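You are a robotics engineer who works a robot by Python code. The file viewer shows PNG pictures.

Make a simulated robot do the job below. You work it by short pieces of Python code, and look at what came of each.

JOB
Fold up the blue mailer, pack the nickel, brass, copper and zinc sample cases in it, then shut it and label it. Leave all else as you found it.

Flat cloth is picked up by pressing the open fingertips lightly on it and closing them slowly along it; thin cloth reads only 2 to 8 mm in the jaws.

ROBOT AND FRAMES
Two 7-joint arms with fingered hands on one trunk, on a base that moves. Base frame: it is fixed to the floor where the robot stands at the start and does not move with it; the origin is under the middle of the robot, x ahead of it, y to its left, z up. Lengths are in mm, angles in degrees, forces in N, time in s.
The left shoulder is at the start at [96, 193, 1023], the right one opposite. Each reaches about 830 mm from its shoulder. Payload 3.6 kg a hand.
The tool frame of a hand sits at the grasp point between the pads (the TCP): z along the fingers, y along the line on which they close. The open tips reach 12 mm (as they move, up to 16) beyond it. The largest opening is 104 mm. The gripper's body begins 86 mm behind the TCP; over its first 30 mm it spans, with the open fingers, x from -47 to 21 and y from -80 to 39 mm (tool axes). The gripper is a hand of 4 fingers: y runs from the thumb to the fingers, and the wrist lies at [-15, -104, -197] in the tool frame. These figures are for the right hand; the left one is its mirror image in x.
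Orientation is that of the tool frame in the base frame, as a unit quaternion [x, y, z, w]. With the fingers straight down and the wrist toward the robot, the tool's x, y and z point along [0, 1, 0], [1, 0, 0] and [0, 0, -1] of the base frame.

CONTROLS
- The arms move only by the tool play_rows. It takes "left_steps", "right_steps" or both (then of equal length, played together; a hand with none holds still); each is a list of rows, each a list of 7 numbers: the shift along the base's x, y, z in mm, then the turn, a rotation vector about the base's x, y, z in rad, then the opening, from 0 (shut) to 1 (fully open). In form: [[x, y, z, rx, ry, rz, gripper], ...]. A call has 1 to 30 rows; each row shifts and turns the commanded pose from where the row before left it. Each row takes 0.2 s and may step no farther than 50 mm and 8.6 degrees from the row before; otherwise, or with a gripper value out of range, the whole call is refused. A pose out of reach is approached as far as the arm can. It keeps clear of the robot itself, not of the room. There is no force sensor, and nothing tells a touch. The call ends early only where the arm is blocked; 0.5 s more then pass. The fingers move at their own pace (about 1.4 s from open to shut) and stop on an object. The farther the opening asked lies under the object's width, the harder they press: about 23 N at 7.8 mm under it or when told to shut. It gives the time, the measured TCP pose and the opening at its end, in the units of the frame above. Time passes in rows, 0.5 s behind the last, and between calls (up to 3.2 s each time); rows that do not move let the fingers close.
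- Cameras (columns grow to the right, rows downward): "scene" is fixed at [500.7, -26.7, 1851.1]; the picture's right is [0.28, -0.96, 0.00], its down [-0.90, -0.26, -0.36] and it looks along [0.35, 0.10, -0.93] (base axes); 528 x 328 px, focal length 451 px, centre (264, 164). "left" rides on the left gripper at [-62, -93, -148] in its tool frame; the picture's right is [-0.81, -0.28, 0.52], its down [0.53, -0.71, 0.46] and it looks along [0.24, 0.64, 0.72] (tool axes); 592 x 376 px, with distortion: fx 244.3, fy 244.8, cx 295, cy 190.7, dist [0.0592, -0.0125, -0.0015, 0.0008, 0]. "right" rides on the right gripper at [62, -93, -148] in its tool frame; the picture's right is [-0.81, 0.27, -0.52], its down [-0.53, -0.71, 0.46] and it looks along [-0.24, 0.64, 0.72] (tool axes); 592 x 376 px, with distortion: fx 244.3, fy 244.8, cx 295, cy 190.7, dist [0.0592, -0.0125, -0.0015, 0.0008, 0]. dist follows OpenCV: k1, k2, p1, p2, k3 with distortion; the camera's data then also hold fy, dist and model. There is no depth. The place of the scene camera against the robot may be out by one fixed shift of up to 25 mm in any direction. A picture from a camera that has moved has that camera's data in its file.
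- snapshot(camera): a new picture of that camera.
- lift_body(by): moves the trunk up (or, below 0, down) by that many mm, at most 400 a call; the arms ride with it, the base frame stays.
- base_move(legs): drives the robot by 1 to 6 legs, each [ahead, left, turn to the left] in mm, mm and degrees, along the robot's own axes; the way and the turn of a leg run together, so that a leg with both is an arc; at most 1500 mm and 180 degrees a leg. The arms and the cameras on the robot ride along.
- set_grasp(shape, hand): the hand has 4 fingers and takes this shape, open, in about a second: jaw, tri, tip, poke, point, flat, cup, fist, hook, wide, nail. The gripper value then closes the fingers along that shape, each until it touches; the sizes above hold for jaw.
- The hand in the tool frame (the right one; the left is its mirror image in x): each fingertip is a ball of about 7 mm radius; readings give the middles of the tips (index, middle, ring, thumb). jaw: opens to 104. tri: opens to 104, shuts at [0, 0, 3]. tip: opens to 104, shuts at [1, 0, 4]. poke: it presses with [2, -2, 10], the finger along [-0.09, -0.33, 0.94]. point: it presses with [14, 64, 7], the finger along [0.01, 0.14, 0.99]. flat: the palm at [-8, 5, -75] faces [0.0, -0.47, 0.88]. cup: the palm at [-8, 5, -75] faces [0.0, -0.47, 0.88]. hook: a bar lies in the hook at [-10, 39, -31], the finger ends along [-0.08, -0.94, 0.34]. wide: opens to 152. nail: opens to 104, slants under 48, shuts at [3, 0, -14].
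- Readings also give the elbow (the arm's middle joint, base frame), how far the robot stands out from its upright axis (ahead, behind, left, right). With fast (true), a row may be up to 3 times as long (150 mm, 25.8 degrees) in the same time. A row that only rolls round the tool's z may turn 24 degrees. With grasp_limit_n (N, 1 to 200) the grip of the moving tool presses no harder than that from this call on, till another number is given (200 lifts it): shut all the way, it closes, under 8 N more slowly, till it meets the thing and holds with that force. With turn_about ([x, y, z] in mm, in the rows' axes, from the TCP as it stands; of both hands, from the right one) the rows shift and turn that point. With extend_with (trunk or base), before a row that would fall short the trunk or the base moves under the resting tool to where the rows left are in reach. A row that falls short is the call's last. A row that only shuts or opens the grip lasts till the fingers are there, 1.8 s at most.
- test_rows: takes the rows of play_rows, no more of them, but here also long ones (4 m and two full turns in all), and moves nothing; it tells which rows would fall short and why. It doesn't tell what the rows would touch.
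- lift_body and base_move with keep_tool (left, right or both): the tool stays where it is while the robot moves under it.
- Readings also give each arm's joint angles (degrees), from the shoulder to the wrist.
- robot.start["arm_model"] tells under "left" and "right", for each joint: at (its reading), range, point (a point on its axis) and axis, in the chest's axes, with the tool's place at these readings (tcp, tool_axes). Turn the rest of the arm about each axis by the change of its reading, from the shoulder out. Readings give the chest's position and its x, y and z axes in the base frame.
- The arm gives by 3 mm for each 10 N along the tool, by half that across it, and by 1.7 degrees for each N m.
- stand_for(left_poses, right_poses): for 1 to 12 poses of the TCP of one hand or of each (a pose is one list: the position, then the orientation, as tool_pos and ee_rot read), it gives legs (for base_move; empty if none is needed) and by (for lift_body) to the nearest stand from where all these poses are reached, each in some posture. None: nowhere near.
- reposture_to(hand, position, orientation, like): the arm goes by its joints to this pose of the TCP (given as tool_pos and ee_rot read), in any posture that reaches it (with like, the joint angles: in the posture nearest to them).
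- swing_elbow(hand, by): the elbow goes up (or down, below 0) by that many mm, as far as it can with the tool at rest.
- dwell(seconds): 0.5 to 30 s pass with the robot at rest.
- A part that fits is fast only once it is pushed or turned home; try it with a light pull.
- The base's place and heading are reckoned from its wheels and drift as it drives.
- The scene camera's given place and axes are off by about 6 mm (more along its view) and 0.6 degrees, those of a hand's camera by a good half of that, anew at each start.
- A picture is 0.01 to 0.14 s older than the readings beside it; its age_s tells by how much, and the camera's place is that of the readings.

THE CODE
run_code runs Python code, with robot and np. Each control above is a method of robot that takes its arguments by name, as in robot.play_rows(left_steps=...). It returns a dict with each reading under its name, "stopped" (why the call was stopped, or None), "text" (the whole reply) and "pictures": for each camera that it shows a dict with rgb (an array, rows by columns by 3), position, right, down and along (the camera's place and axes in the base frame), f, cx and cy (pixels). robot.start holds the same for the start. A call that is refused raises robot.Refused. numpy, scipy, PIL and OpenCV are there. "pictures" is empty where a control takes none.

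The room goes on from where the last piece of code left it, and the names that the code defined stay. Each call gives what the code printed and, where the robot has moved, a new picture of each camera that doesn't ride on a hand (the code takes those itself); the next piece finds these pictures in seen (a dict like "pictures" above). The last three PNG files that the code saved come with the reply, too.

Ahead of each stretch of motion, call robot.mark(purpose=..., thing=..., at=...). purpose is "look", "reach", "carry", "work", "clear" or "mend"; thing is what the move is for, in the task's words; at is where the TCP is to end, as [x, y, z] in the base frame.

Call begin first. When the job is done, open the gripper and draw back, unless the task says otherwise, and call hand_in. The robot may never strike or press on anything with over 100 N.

Request:
begin()

```text
The code runs in /workdir/runs/start0.
clock: 0.0
left_tool_pos: [552.4, 146.0, 1016.6]
left_ee_rot: [0.707, 0.707, 0.0, 0.0]
left_gripper_width: 103.8
left_shape: jaw
left_fingertips: [[-5.3, 58.0, 3.7], [11.0, 58.9, 4.4], [27.6, 59.5, -0.5], [0.3, -59.1, 2.6]]
left_joint angles: [120.5, 34.7, -43.0, 107.7, 59.7, -115.2, 51.3]
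left_elbow: [367.1, 354.7, 1011.9]
right_tool_pos: [453.2, -244.5, 995.9]
right_ee_rot: [0.706, 0.708, -0.001, 0.0]
right_gripper_width: 103.5
right_shape: jaw
right_fingertips: [[6.3, 57.8, 3.5], [-10.6, 58.8, 3.7], [-28.1, 59.7, -0.4], [-0.8, -58.8, 1.8]]
right_joint angles: [35.1, 123.5, 24.3, 128.8, 99.8, -59.6, 54.0]
right_elbow: [125.7, -443.5, 1204.3]
trunk travel left (down, up): [-250.0, 286.0]
robot x, y, heading: [0.4, -1.1, 0.0]
stands out: [628.0, 292.0, 430.0, 525.0]
chest position: [80.3, -0.3, 1035.5]
chest axes: [[0.8012, 0.0, -0.5984], [0.0, 1.0, 0.0], [0.5984, 0.0, 0.8012]]
at 0 s; pictures: scene
```

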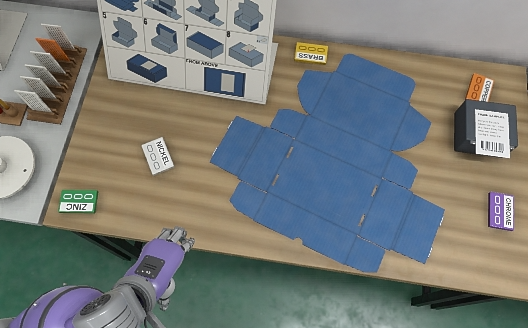

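```python
from PIL import Image
import cv2, json
print(robot.start.keys())
print(robot.start['arm_model'])
pics={}
for c in ['scene','left','right']:
    r=robot.snapshot(camera=c)
    p=r['pictures'][c]; pics[c]=p
    print(c,{k:v for k,v in p.items() if k!='rgb'})
    im=Image.fromarray(p['rgb']); 
    im.resize((im.width*3,im.height*3),Image.LANCZOS).save(f'{c}0.png')
```

```text
dict_keys(['stopped', 'text', 'clock', 'left_tool_pos', 'left_ee_rot', 'left_gripper_width', 'left_shape', 'left_fingertips', 'left_joint angles', 'left_elbow', 'right_tool_pos', 'right_ee_rot', 'right_gripper_width', 'right_shape', 'right_fingertips', 'right_joint angles', 'right_elbow', 'trunk travel left (down, up)', 'robot x, y, heading', 'stands out', 'chest position', 'chest axes', 'pictures', 'arm_model'])
{'left': {'at': [120.46, 34.67, -42.96, 107.65, 59.71, -115.17, 51.33], 'range': [[-66.0, 170.0], [-23.0, 147.0], [-147.0, 147.0], [2.0, 144.0], [-164.0, 164.0], [-115.0, 115.0], [-172.0, 172.0]], 'point': [[20.0, 124.6, 0.0], [20.0, 192.6, 0.0], [86.4, 245.9, 39.0], [240.1, 353.7, 154.2], [236.4, 299.5, 234.1], [187.5, 161.1, 363.8], [240.3, 161.1, 348.4]], 'axis': [[0.0, -1.0, 0.0], [-0.507, 0.0, 0.862], [-0.7089, -0.5688, -0.4169], [0.7043, -0.6018, -0.3765], [0.25, 0.7066, -0.6619], [-0.2184, -0.6249, -0.7496], [-0.9601, 0.0, 0.2798]], 'slides': [False, False, False, False, False, False, False], 'tcp': [389.2, 146.1, 268.2], 'tool_axes': [[0.0, 1.0, -0.0001], [0.8012, 0.0001, 0.5984], [0.5984, 0.0, -0.8012]]}, 'right': {'at': [35.06, 123.46, 24.28, 128.76, 99.82, -59.63, 54.03], 'range': [[-66.0, 170.0], [-23.0, 147.0], [-147.0, 147.0], [2.0, 144.0], [-164.0, 164.0], [-115.0, 115.0], [-172.0, 172.0]], 'point': [[20.0, -124.6, 0.0], [20.0, -192.6, 0.0], [-9.6, -270.7, 42.2], [-62.8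, -446.3, 164.3], [-2.2, -396.7, 221.0], [120.4, -259.8, 288.5], [173.2, -259.7, 273.1]], 'axis': [[0.0, -1.0, 0.0], [-0.8186, 0.0, -0.5744], [-0.3167, -0.8343, 0.4513], [-0.7734, 0.5025, 0.3863], [0.6264, 0.6991, 0.3447], [0.2274, -0.5869, 0.7771], [0.96, 0.001, -0.2801]], 'slides': [False, False, False, False, False, False, False], 'tcp': [322.1, -244.6, 192.9], 'tool_axes': [[-0.0012, 1.0, -0.0004], [0.8014, 0.0012, 0.5981], [0.5981, 0.0004, -0.8014]]}}
scene {'position': array([ 500.7,  -26.7, 1851.1]), 'right': array([ 0.2795, -0.9602,  0.    ]), 'down': array([-0.895 , -0.2605, -0.3621]), 'along': array([ 0.3477,  0.1012, -0.9321]), 'f': 450.6, 'cx': 264.0, 'cy': 164.0, 'age_s': 0.093}
left {'position': array([ 458.9,   84. , 1165. ]), 'right': array([-0.2742, -0.8107, -0.5173]), 'down': array([-0.7139,  0.532 , -0.4553]), 'along': array([ 0.6443,  0.2445, -0.7247]), 'f': 244.3, 'cx': 295.0, 'cy': 190.7, 'fy': 244.8, 'dist': array([ 0.0592, -0.0125, -0.0015,  0.0008,  0.    ]), 'model': 'radial', 'age_s': 0.037}
right {'position': array([ 359.8, -181.6, 1143.9]), 'right': array([ 0.2755, -0.8102,  0.5174]), 'down': array([-0.7134, -0.533 , -0.4548]), 'along': array([ 0.6444, -0.2438, -0.7248]), 'f': 244.3, 'cx': 295.0, 'cy': 190.7, 'fy': 244.8, 'dist': array([ 0.0592, -0.0125, -0.0015,  0.0008,  0.    ]), 'model': 'radial', 'age_s': 0.037}
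at 0 s; pictures: scene0.png, left0.png, right0.png
```

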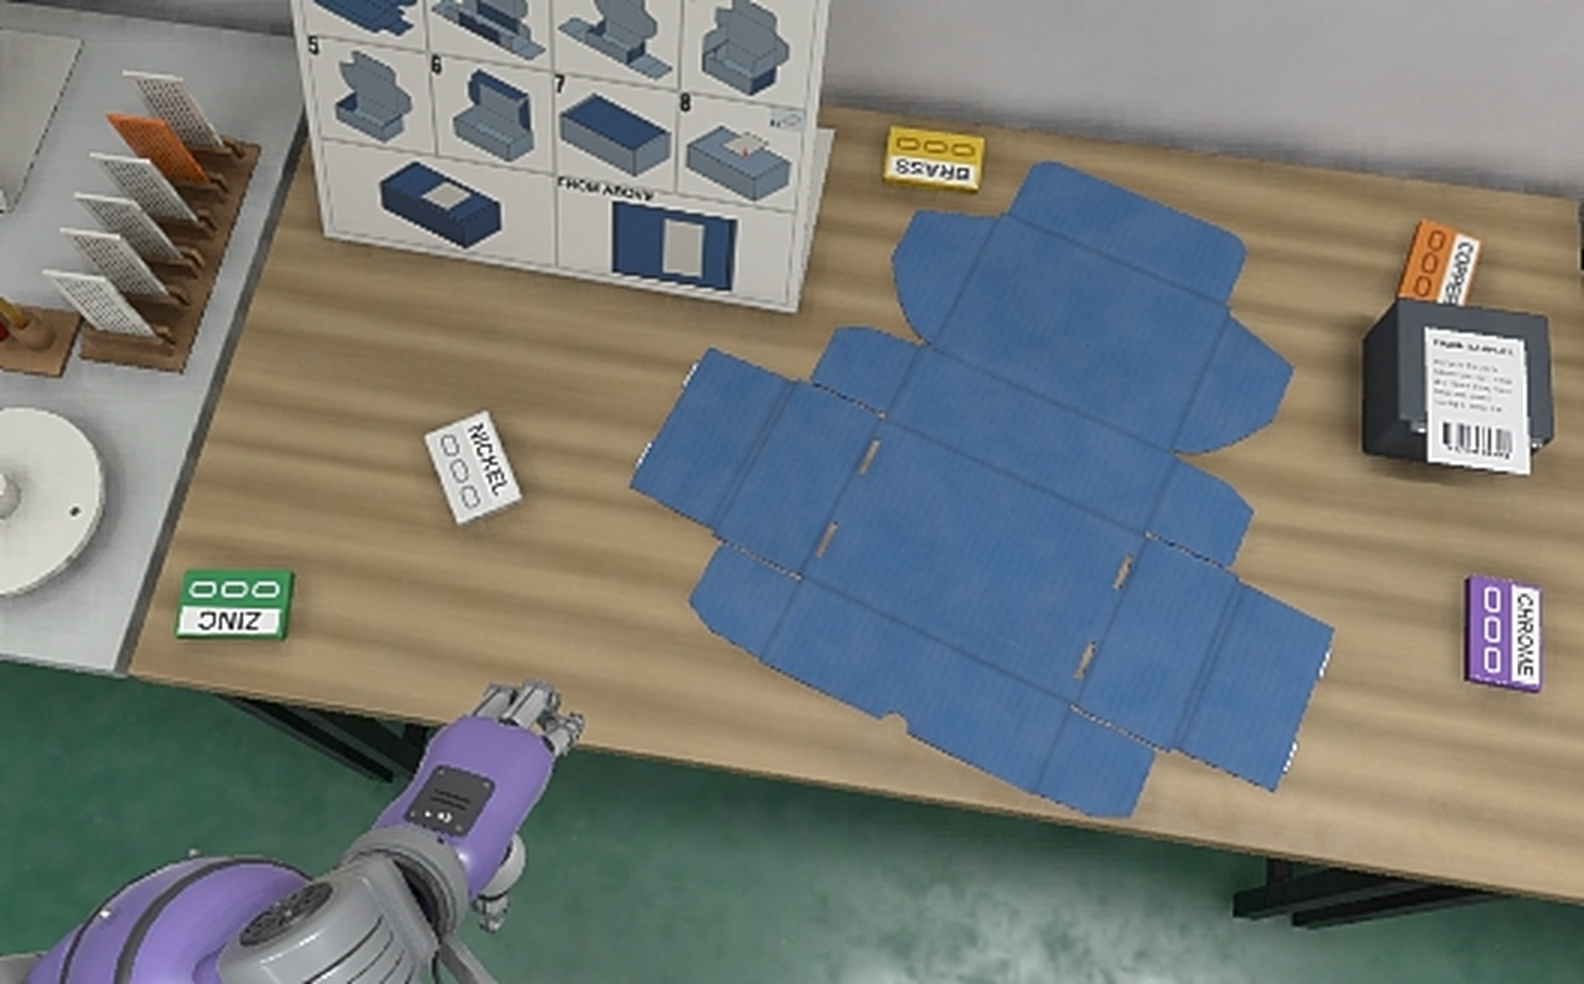

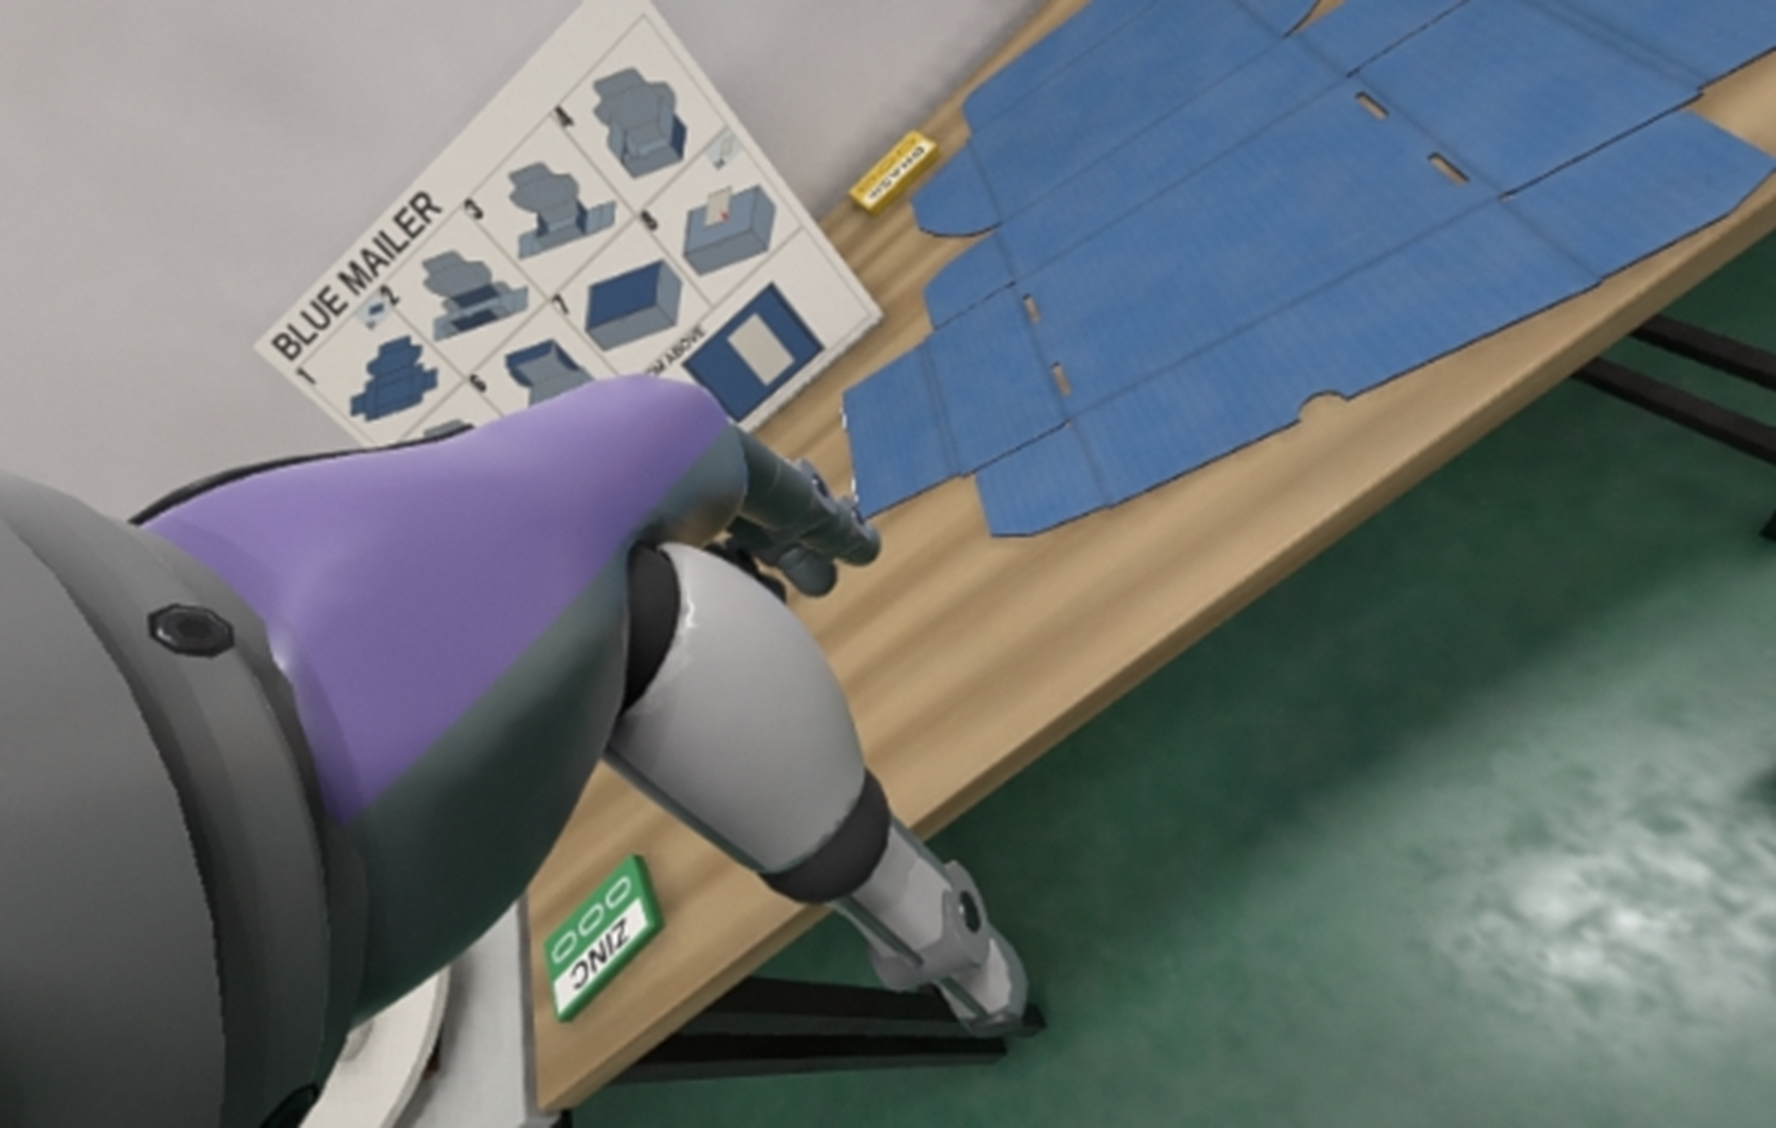

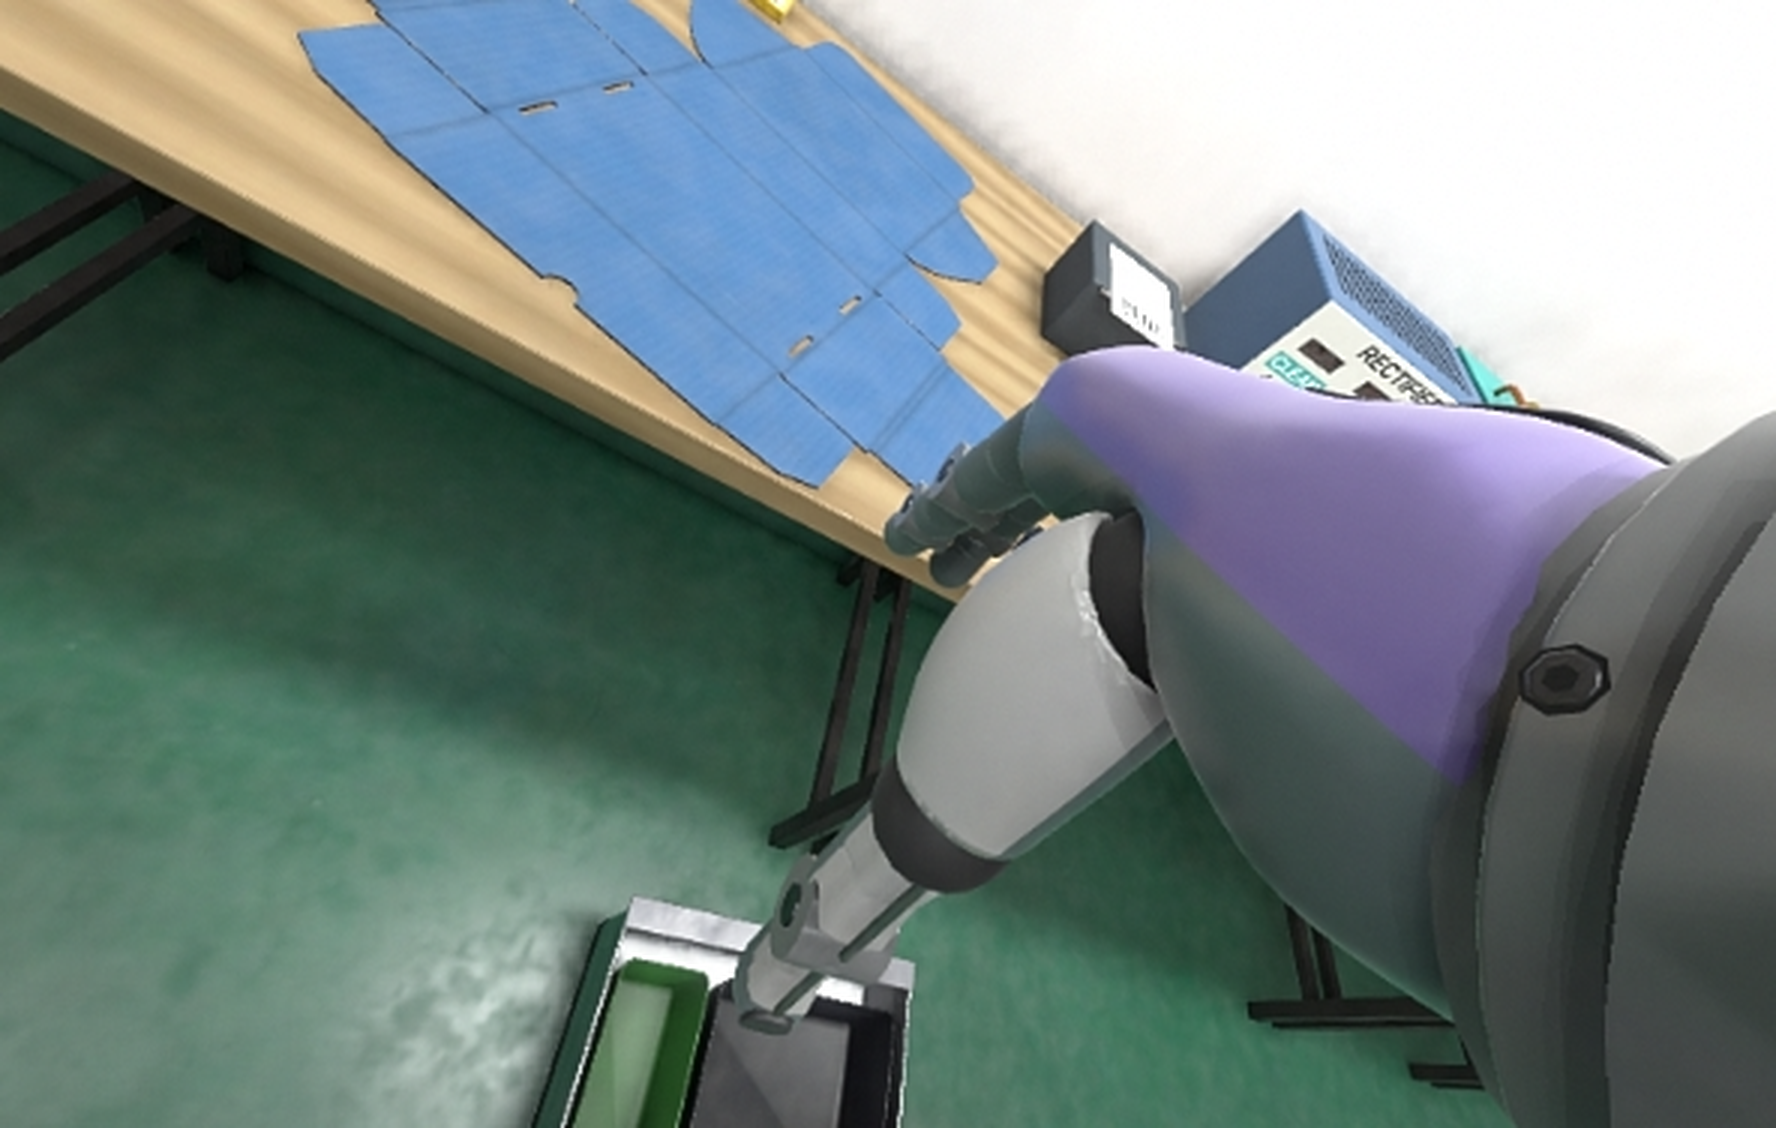

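```python
from scipy.spatial.transform import Rotation as Rot
from scipy.optimize import least_squares
np.set_printoptions(precision=1,suppress=True,linewidth=160)
def snap(c,n=1):
    acc=None
    for i in range(n):
        p=robot.snapshot(camera=c)['pictures'][c]
        acc=p['rgb'].astype(float) if acc is None else acc+p['rgb']
    p=dict(p); p['rgb']=np.clip(acc/n,0,255).astype(np.uint8); return p
def Kd(p):
    K=np.array([[p['f'],0,p['cx']],[0,p.get('fy',p['f']),p['cy']],[0,0,1.]])
    d=np.array(p.get('dist',np.zeros(5)),float); return K,d
def Rc(p): return np.array([p['right'],p['down'],p['along']],float)
def proj(p,P):
    P=np.atleast_2d(np.array(P,float)); K,d=Kd(p)
    Q=(P-p['position'])@Rc(p).T
    x=Q[:,0]/Q[:,2]; y=Q[:,1]/Q[:,2]; r2=x*x+y*y
    rad=1+d[0]*r2+d[1]*r2**2+d[4]*r2**3
    xd=x*rad+2*d[2]*x*y+d[3]*(r2+2*x*x); yd=y*rad+d[2]*(r2+2*y*y)+2*d[3]*x*y
    uv=np.stack([K[0,0]*xd+K[0,2],K[1,1]*yd+K[1,2]],1)
    uv[(Q[:,2]<=1)|(r2>4)]=np.nan
    return uv
def ray(p,uv):
    K,d=Kd(p); uv=np.atleast_2d(np.array(uv,float))
    n=cv2.undistortPoints(uv.reshape(-1,1,2),K,d).reshape(-1,2)
    v=np.c_[n,np.ones(len(n))]@Rc(p); return v/np.linalg.norm(v,axis=1)[:,None]
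def onz(p,uv,z):
    v=ray(p,uv); t=(z-p['position'][2])/v[:,2]; return p['position']+v*t[:,None]
def tri(obs):
    A=np.zeros((3,3));b=np.zeros(3)
    for p,uv in obs:
        v=ray(p,uv)[0]; M=np.eye(3)-np.outer(v,v); A+=M; b+=M@p['position']
    X=np.linalg.solve(A,b)
    return X,[float(np.linalg.norm(np.cross(ray(p,uv)[0],X-p['position']))) for p,uv in obs]
def crop(p,x0,y0,x1,y1,s,name):
    im=Image.fromarray(p['rgb'][y0:y1,x0:x1]).resize(((x1-x0)*s,(y1-y0)*s),Image.BICUBIC); im.save(name); return im
S0=snap('scene',8);L0=snap('left',8);R0=snap('right',8)
# rectify the board from the left camera
K,d=Kd(L0)
q=np.array([[255,345],[600,-20],[882,318],[560,620]])/3.
im=Image.fromarray(L0['rgb'][0:160,70:310]).resize((240*7,160*7),Image.LANCZOS).rotate(-44,Image.BICUBIC,expand=True)
im.crop((250,250,1750,1600)).save('a.png')
crop(S0,90,0,290,110,8,'b.png')
crop(S0,430,60,528,240,7,'c.png')
```

```text
at 0 s; pictures: a.png, b.png, c.png
```

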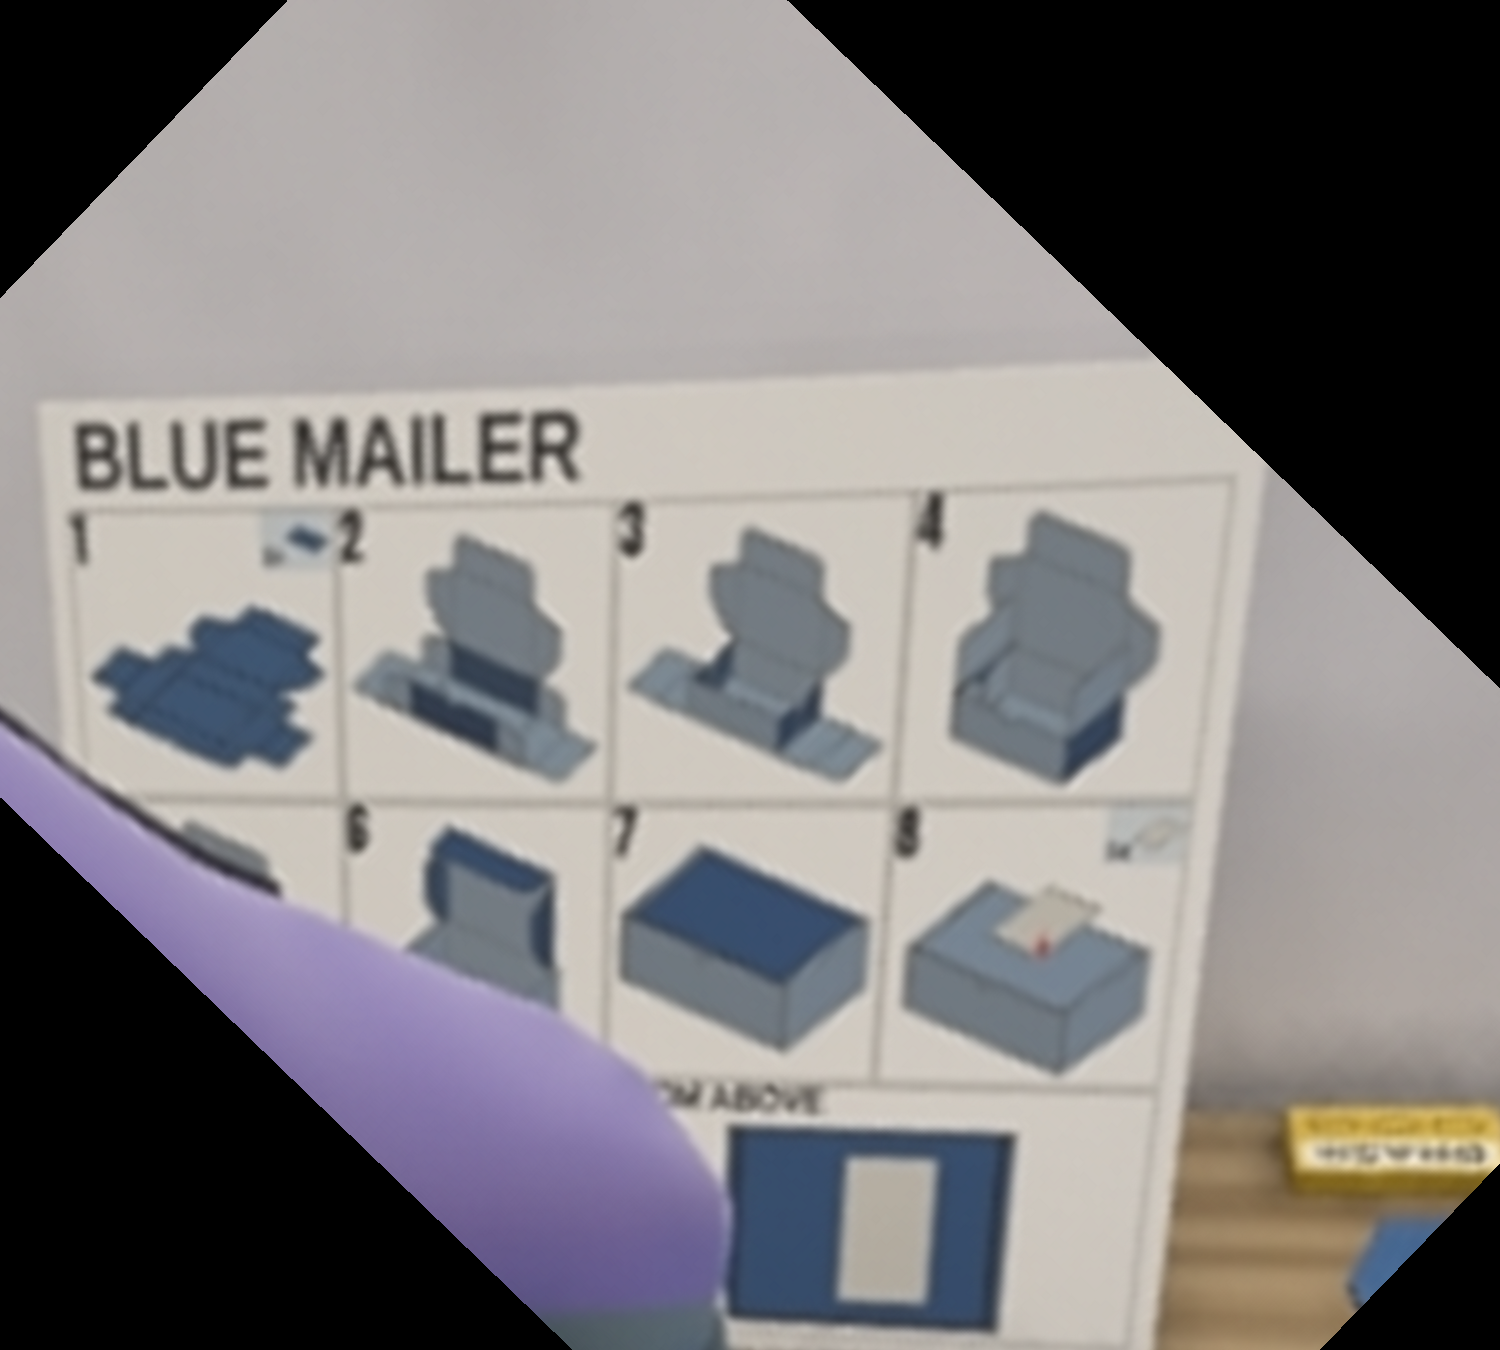

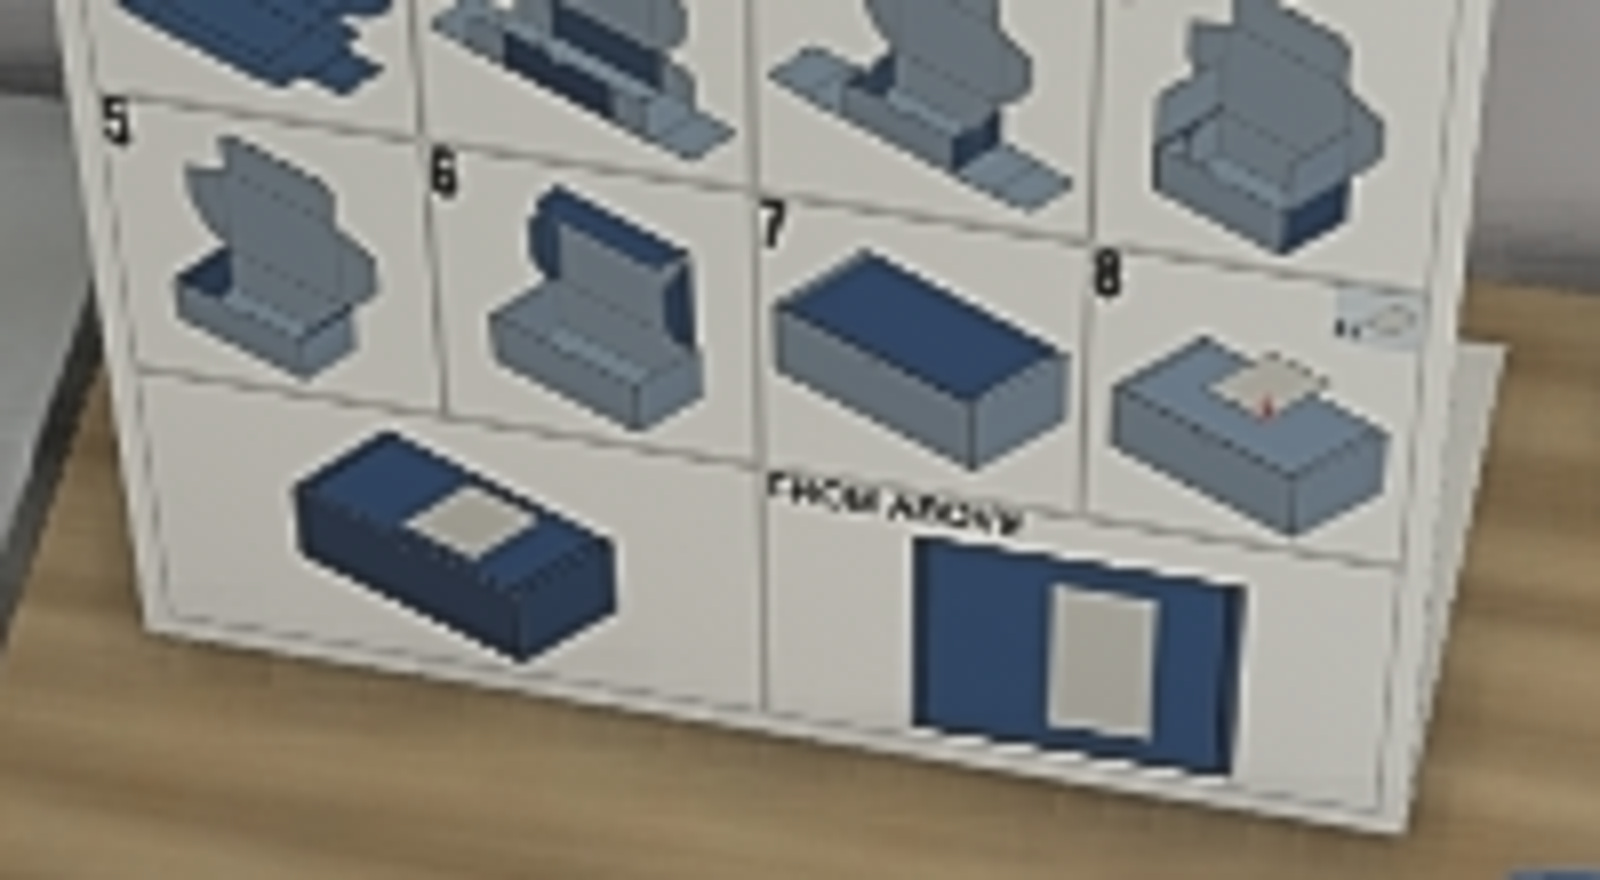

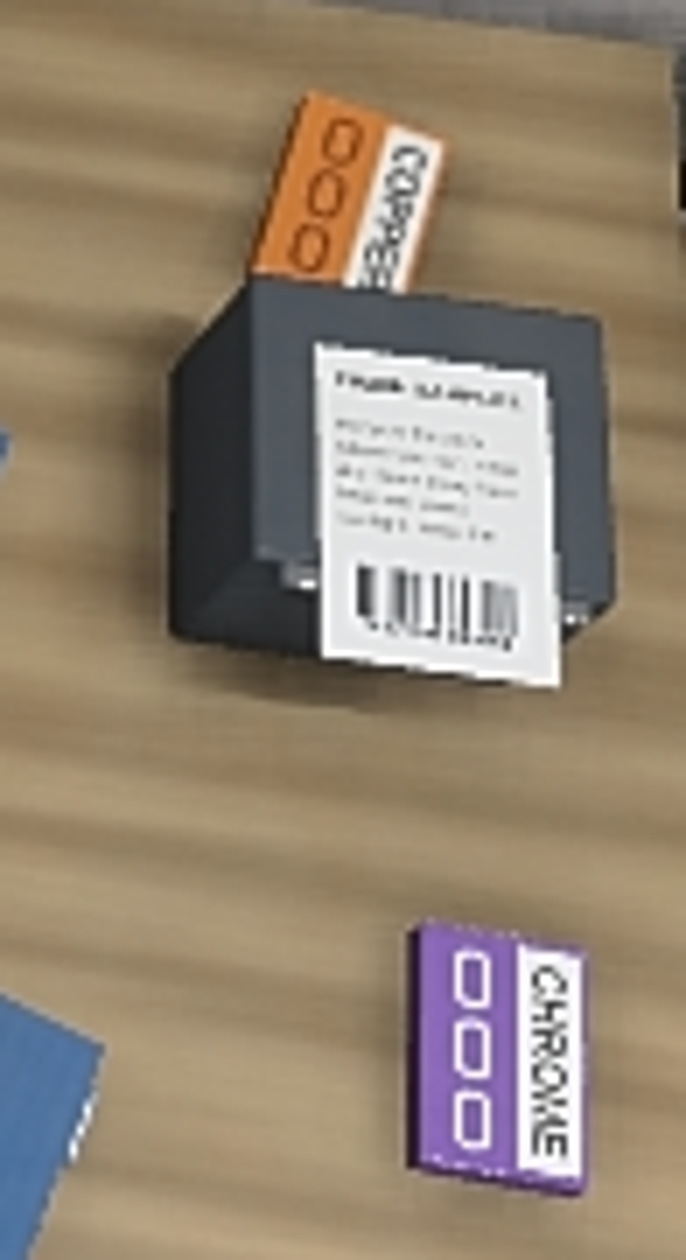

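```python
F={'sLB':[(870,457),(1031,307),(618,88)],'sLF':[(827,540),(1061,378),(538,107)],'sRB':[(1124,572),(1372,104),(850,305)],'sRF':[(1086,661),(1447,168),(801,346)],
'FL':[(802,577),(1068,424),(489,112)],'BL':[(885,416),(1014,284),(645,74)],'BR':[(1147,535),(1349,74),(877,293)],'FR':[(1073,707),(1503,198),(781,375)],
'earFL':[(690,602),(990,534),(299,33)],'earFR':[(1131,816),(1775,158),(817,487)]}
for k,v in F.items():
    v=np.array(v)/3.
    X,e=tri([(S0,v[0]),(L0,v[1]),(R0,v[2])]); X2,e2=tri([(L0,v[1]),(R0,v[2])])
    print(k,X,np.array(e),X2,np.array(e2))
```

```text
sLB [939.6  32.4 790. ] [5.8 8.3 7.6] [910.6  28.3 807.4] [2.2 2.2]
sLF [856.3  46.8 791.3] [6.6 8.7 7.4] [830.7  41.8 809. ] [1.8 1.8]
sRB [ 897.3 -194.9  792.8] [6.6 8.6 5.9] [ 873.6 -189.7  807.3] [1.7 1.7]
sRF [ 814.7 -180.   794. ] [6.8 8.1 5.2] [ 795.8 -176.   807.2] [1.3 1.3]
FL [820.3  59.2 789. ] [6.5 8.  6.7] [797.7  54.4 805.7] [0.3 0.3]
BL [980.6  30.8 788.2] [5.9 8.6 7.9] [947.1  26.8 807.1] [1. 1.]
BR [ 935.8 -207.4  792. ] [5.7 7.6 4.5] [ 914.  -202.8  804.6] [1.2 1.2]
FR [ 775.  -178.7  793.7] [7.5 8.5 4.2] [ 758.1 -175.5  806.3] [0.8 0.8]
earFL [773.9 140.3 790.2] [6.7 7.9 7.5] [752.3 130.9 808.3] [1.7 1.7]
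earFR [ 704.2 -237.4  796.6] [7.  7.1 5.7] [ 691.6 -232.8  807.3] [2.9 2.9]
at 0 s; pictures: none, as the robot has not moved
```

```python
def adj(p,dp,dr):
    q=dict(p); q['position']=np.array(p['position'])+dp
    M=Rot.from_rotvec(np.radians(dr)).as_matrix()
    for k in ['right','down','along']:
        v=M@np.array(p[k]); q[k]=v/np.linalg.norm(v)
    return q
names=list(F); U=np.array([F[k] for k in names])/3.
def res(x):
    cams=[adj(c,x[6*i:6*i+3],x[6*i+3:6*i+6]) for i,c in enumerate([S0,L0,R0])]
    P=np.c_[x[19:].reshape(-1,2),np.full(len(names),x[18])]
    r=[((proj(c,P)-U[:,i])/0.5).ravel() for i,c in enumerate(cams)]
    r+= [x[0:3]/13,x[3:6]/0.4,x[6:9]/2.5,x[9:12]/0.3,x[12:15]/2.5,x[15:18]/0.3]
    return np.concatenate(r)
x0=np.r_[np.zeros(18),800,onz(L0,U[:,1],800)[:,:2].ravel()]
s=least_squares(res,x0); x=s.x
print(s.cost); print(np.round(x[:18].reshape(3,6),2).tolist(),x[18]); print(dict(zip(names,np.round(x[19:].reshape(-1,2),1).tolist())))
cov=np.linalg.inv(s.jac.T@s.jac); print(np.sqrt(np.diag(cov))[:21])
Sa,La,Ra=[adj(c,x[6*i:6*i+3],x[6*i+3:6*i+6]) for i,c in enumerate([S0,L0,R0])]
zb=x[18]
def topview(p,z,x0,x1,y0,y1,s=2,name=None,grid=50,T=None):
    xs=x1-np.arange(int((x1-x0)*s))/s; ys=y1-np.arange(int((y1-y0)*s))/s
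    X,Y=np.meshgrid(xs,ys,indexing='ij'); P=np.c_[X.ravel(),Y.ravel(),np.full(X.size,z)]
    if T is not None: P=P@T[:3,:3].T+T[:3,3]
    uv=np.nan_to_num(proj(p,P),nan=-10).reshape(X.shape+(2,)).astype(np.float32)-0.5
    im=cv2.remap(p['rgb'],uv[...,0],uv[...,1],cv2.INTER_CUBIC).copy()
    if grid:
        ov=im.copy()
        for gx in range(int(np.ceil(x0/grid))*grid,int(x1),grid):
            r=int((x1-gx)*s); cv2.line(ov,(0,r),(im.shape[1],r),(255,255,0),1); cv2.putText(im,str(gx),(2,r-2),0,0.5,(255,0,0),1);cv2.putText(ov,str(gx),(2,r-2),0,0.5,(255,0,0),1)
        for gy in range(int(np.ceil(y0/grid))*grid,int(y1),grid):
            c=int((y1-gy)*s); cv2.line(ov,(c,0),(c,im.shape[0]),(255,255,0),1); cv2.putText(im,str(gy),(c+2,14),0,0.5,(255,0,0),1);cv2.putText(ov,str(gy),(c+2,14),0,0.5,(255,0,0),1)
        im=cv2.addWeighted(im,0.75,ov,0.25,0)
    if name: Image.fromarray(im).save(name)
    return im
topview(Sa,zb,600,1350,-650,650,1.3,'a.png');topview(La,zb,600,1350,-450,300,1.8,'b.png');topview(Ra,zb,600,1350,-450,300,1.8,'c.png');
```

```text
13.215841704490659
[[-7.04, -2.22, -11.08, -0.14, 0.32, 0.27], [-0.75, 1.49, 0.23, 0.28, -0.23, -0.11], [1.01, -1.41, 0.18, -0.06, -0.18, -0.13]] 802.3038660008356
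{'sLB': [921.8, 29.1], 'sLF': [841.8, 43.4], 'sRB': [883.0, -192.9], 'sRF': [803.1, -178.5], 'FL': [805.2, 55.2], 'BL': [960.0, 27.5], 'BR': [919.9, -204.4], 'FR': [763.9, -177.1], 'earFL': [760.9, 134.2], 'earFR': [696.9, -236.0]}
[6.2 6.7 8.8 0.3 0.3 0.2 2.1 2.3 2.1 0.2 0.2 0.2 2.1 2.3 2.1 0.2 0.2 0.2 5.3 7.3 2.9]
at 0 s; pictures: a.png, b.png, c.png
```

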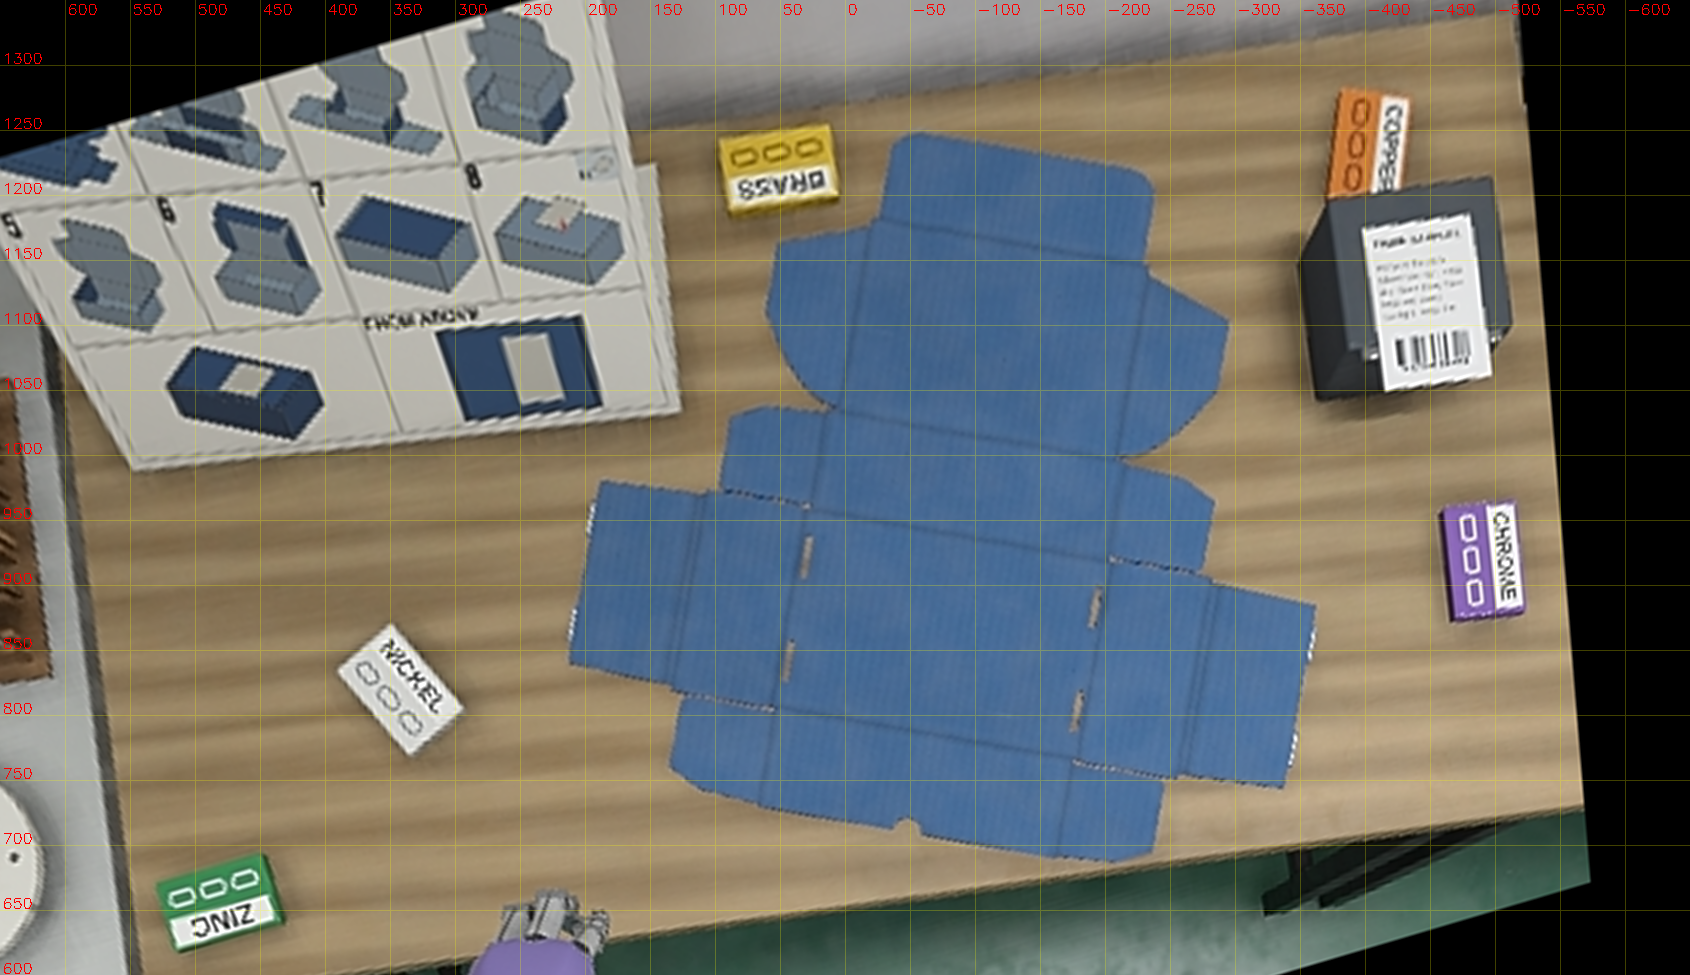

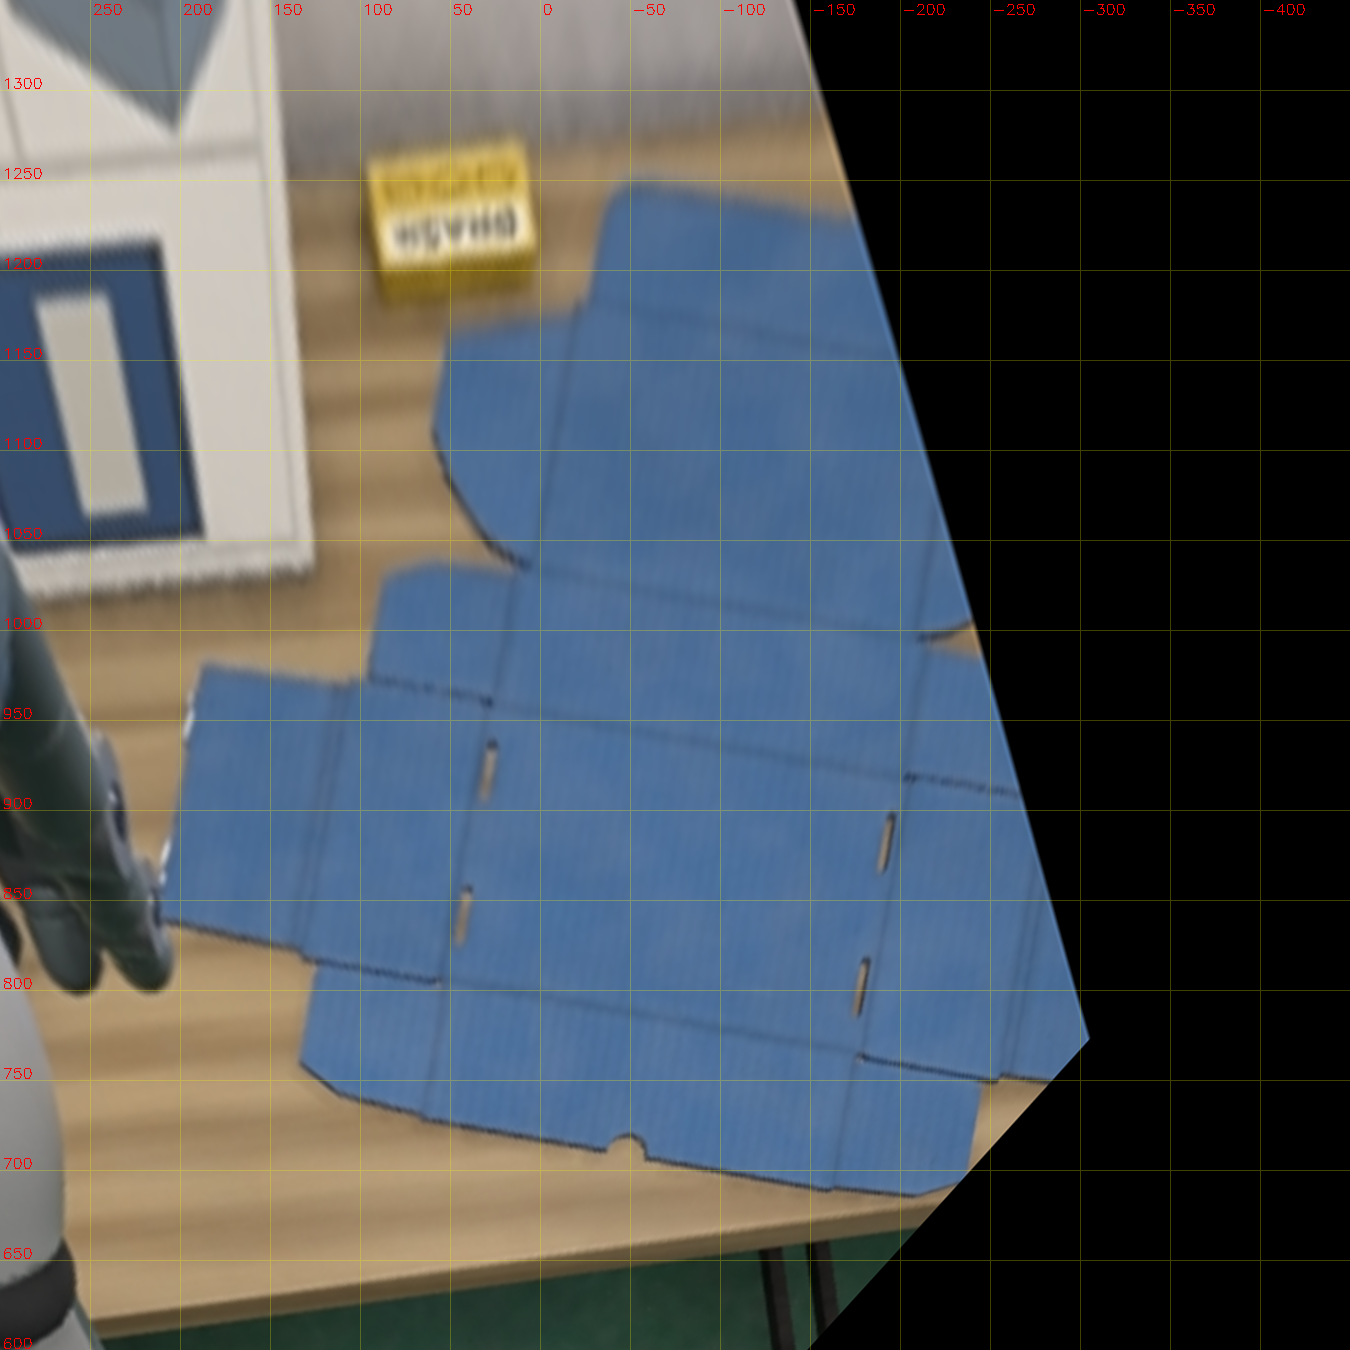

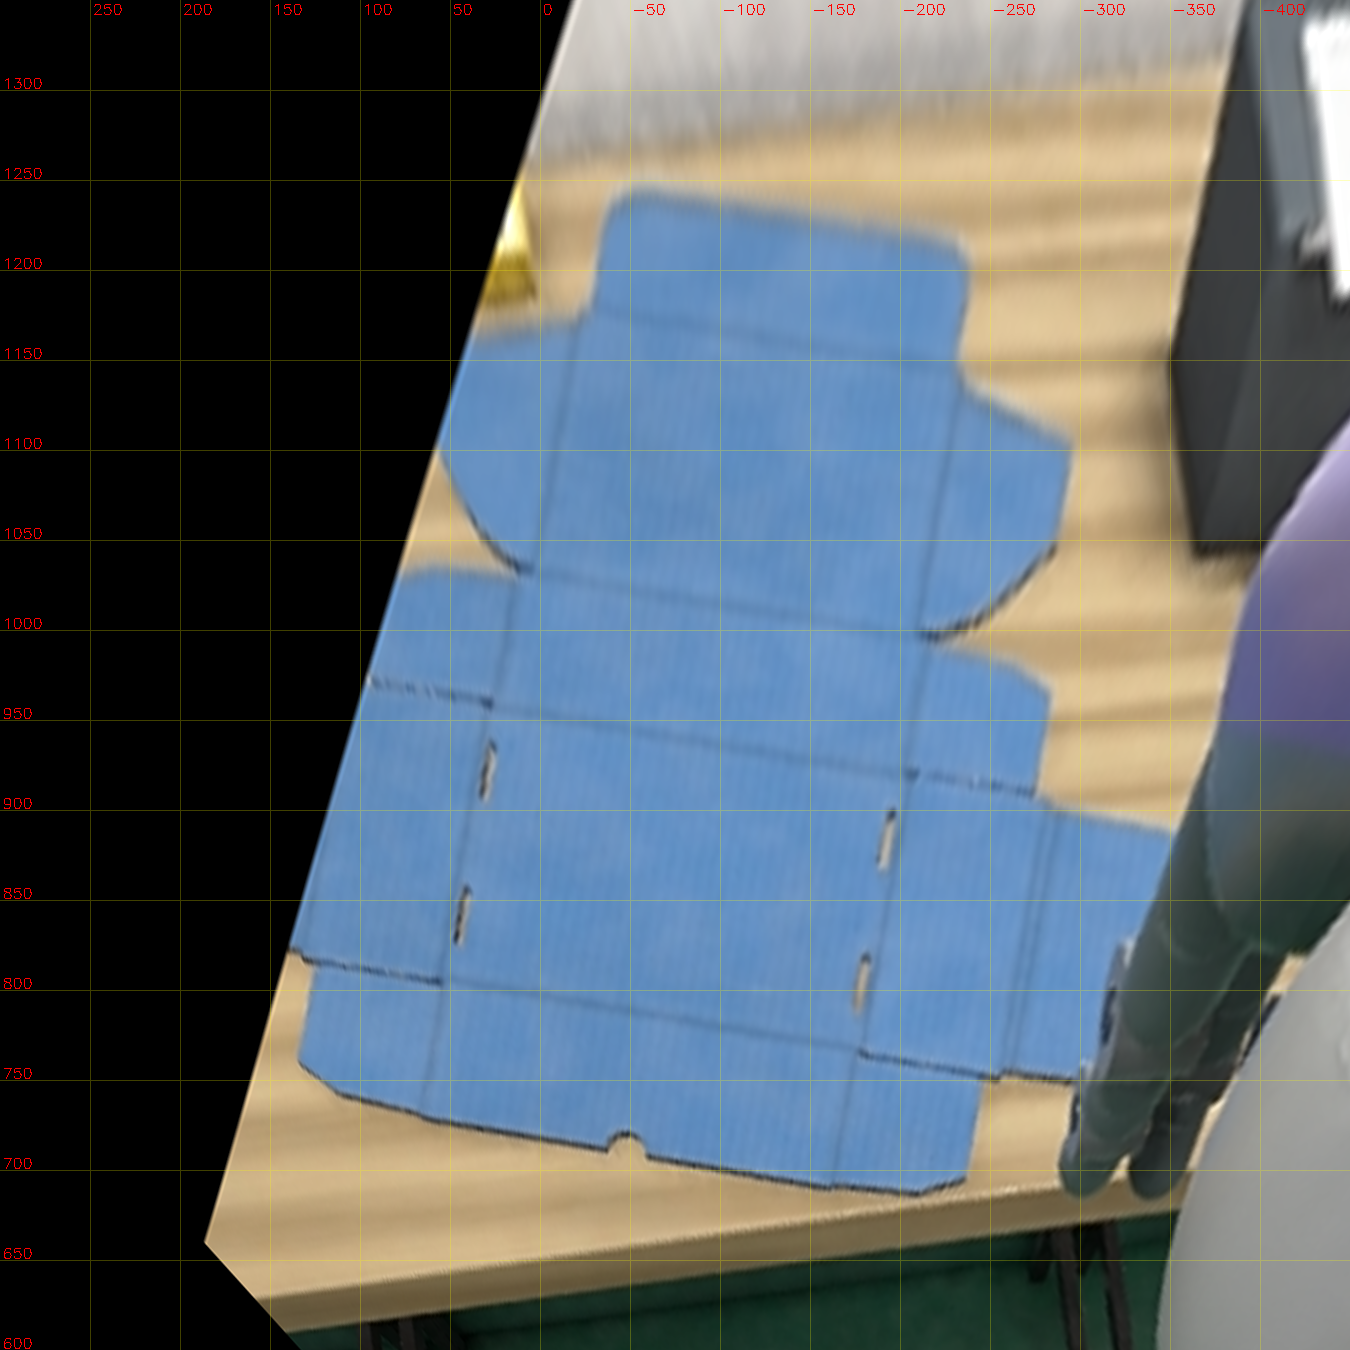

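```python
def frame(x,y,z,yaw):
    T=np.eye(4); T[:3,:3]=Rot.from_euler('z',yaw,degrees=True).as_matrix(); T[:3,3]=[x,y,z]; return T
TB=frame(862.3,-74.7,zb,-9.9)
topview(Sa,0,-180,400,-310,310,2.6,'a.png',grid=20,T=TB);topview(La,0,-180,180,-40,310,4.4,'b.png',grid=20,T=TB);topview(Ra,0,-180,400,-310,160,2.6,'c.png',grid=20,T=TB);
```

```text
at 0 s; pictures: a.png, b.png, c.png
```

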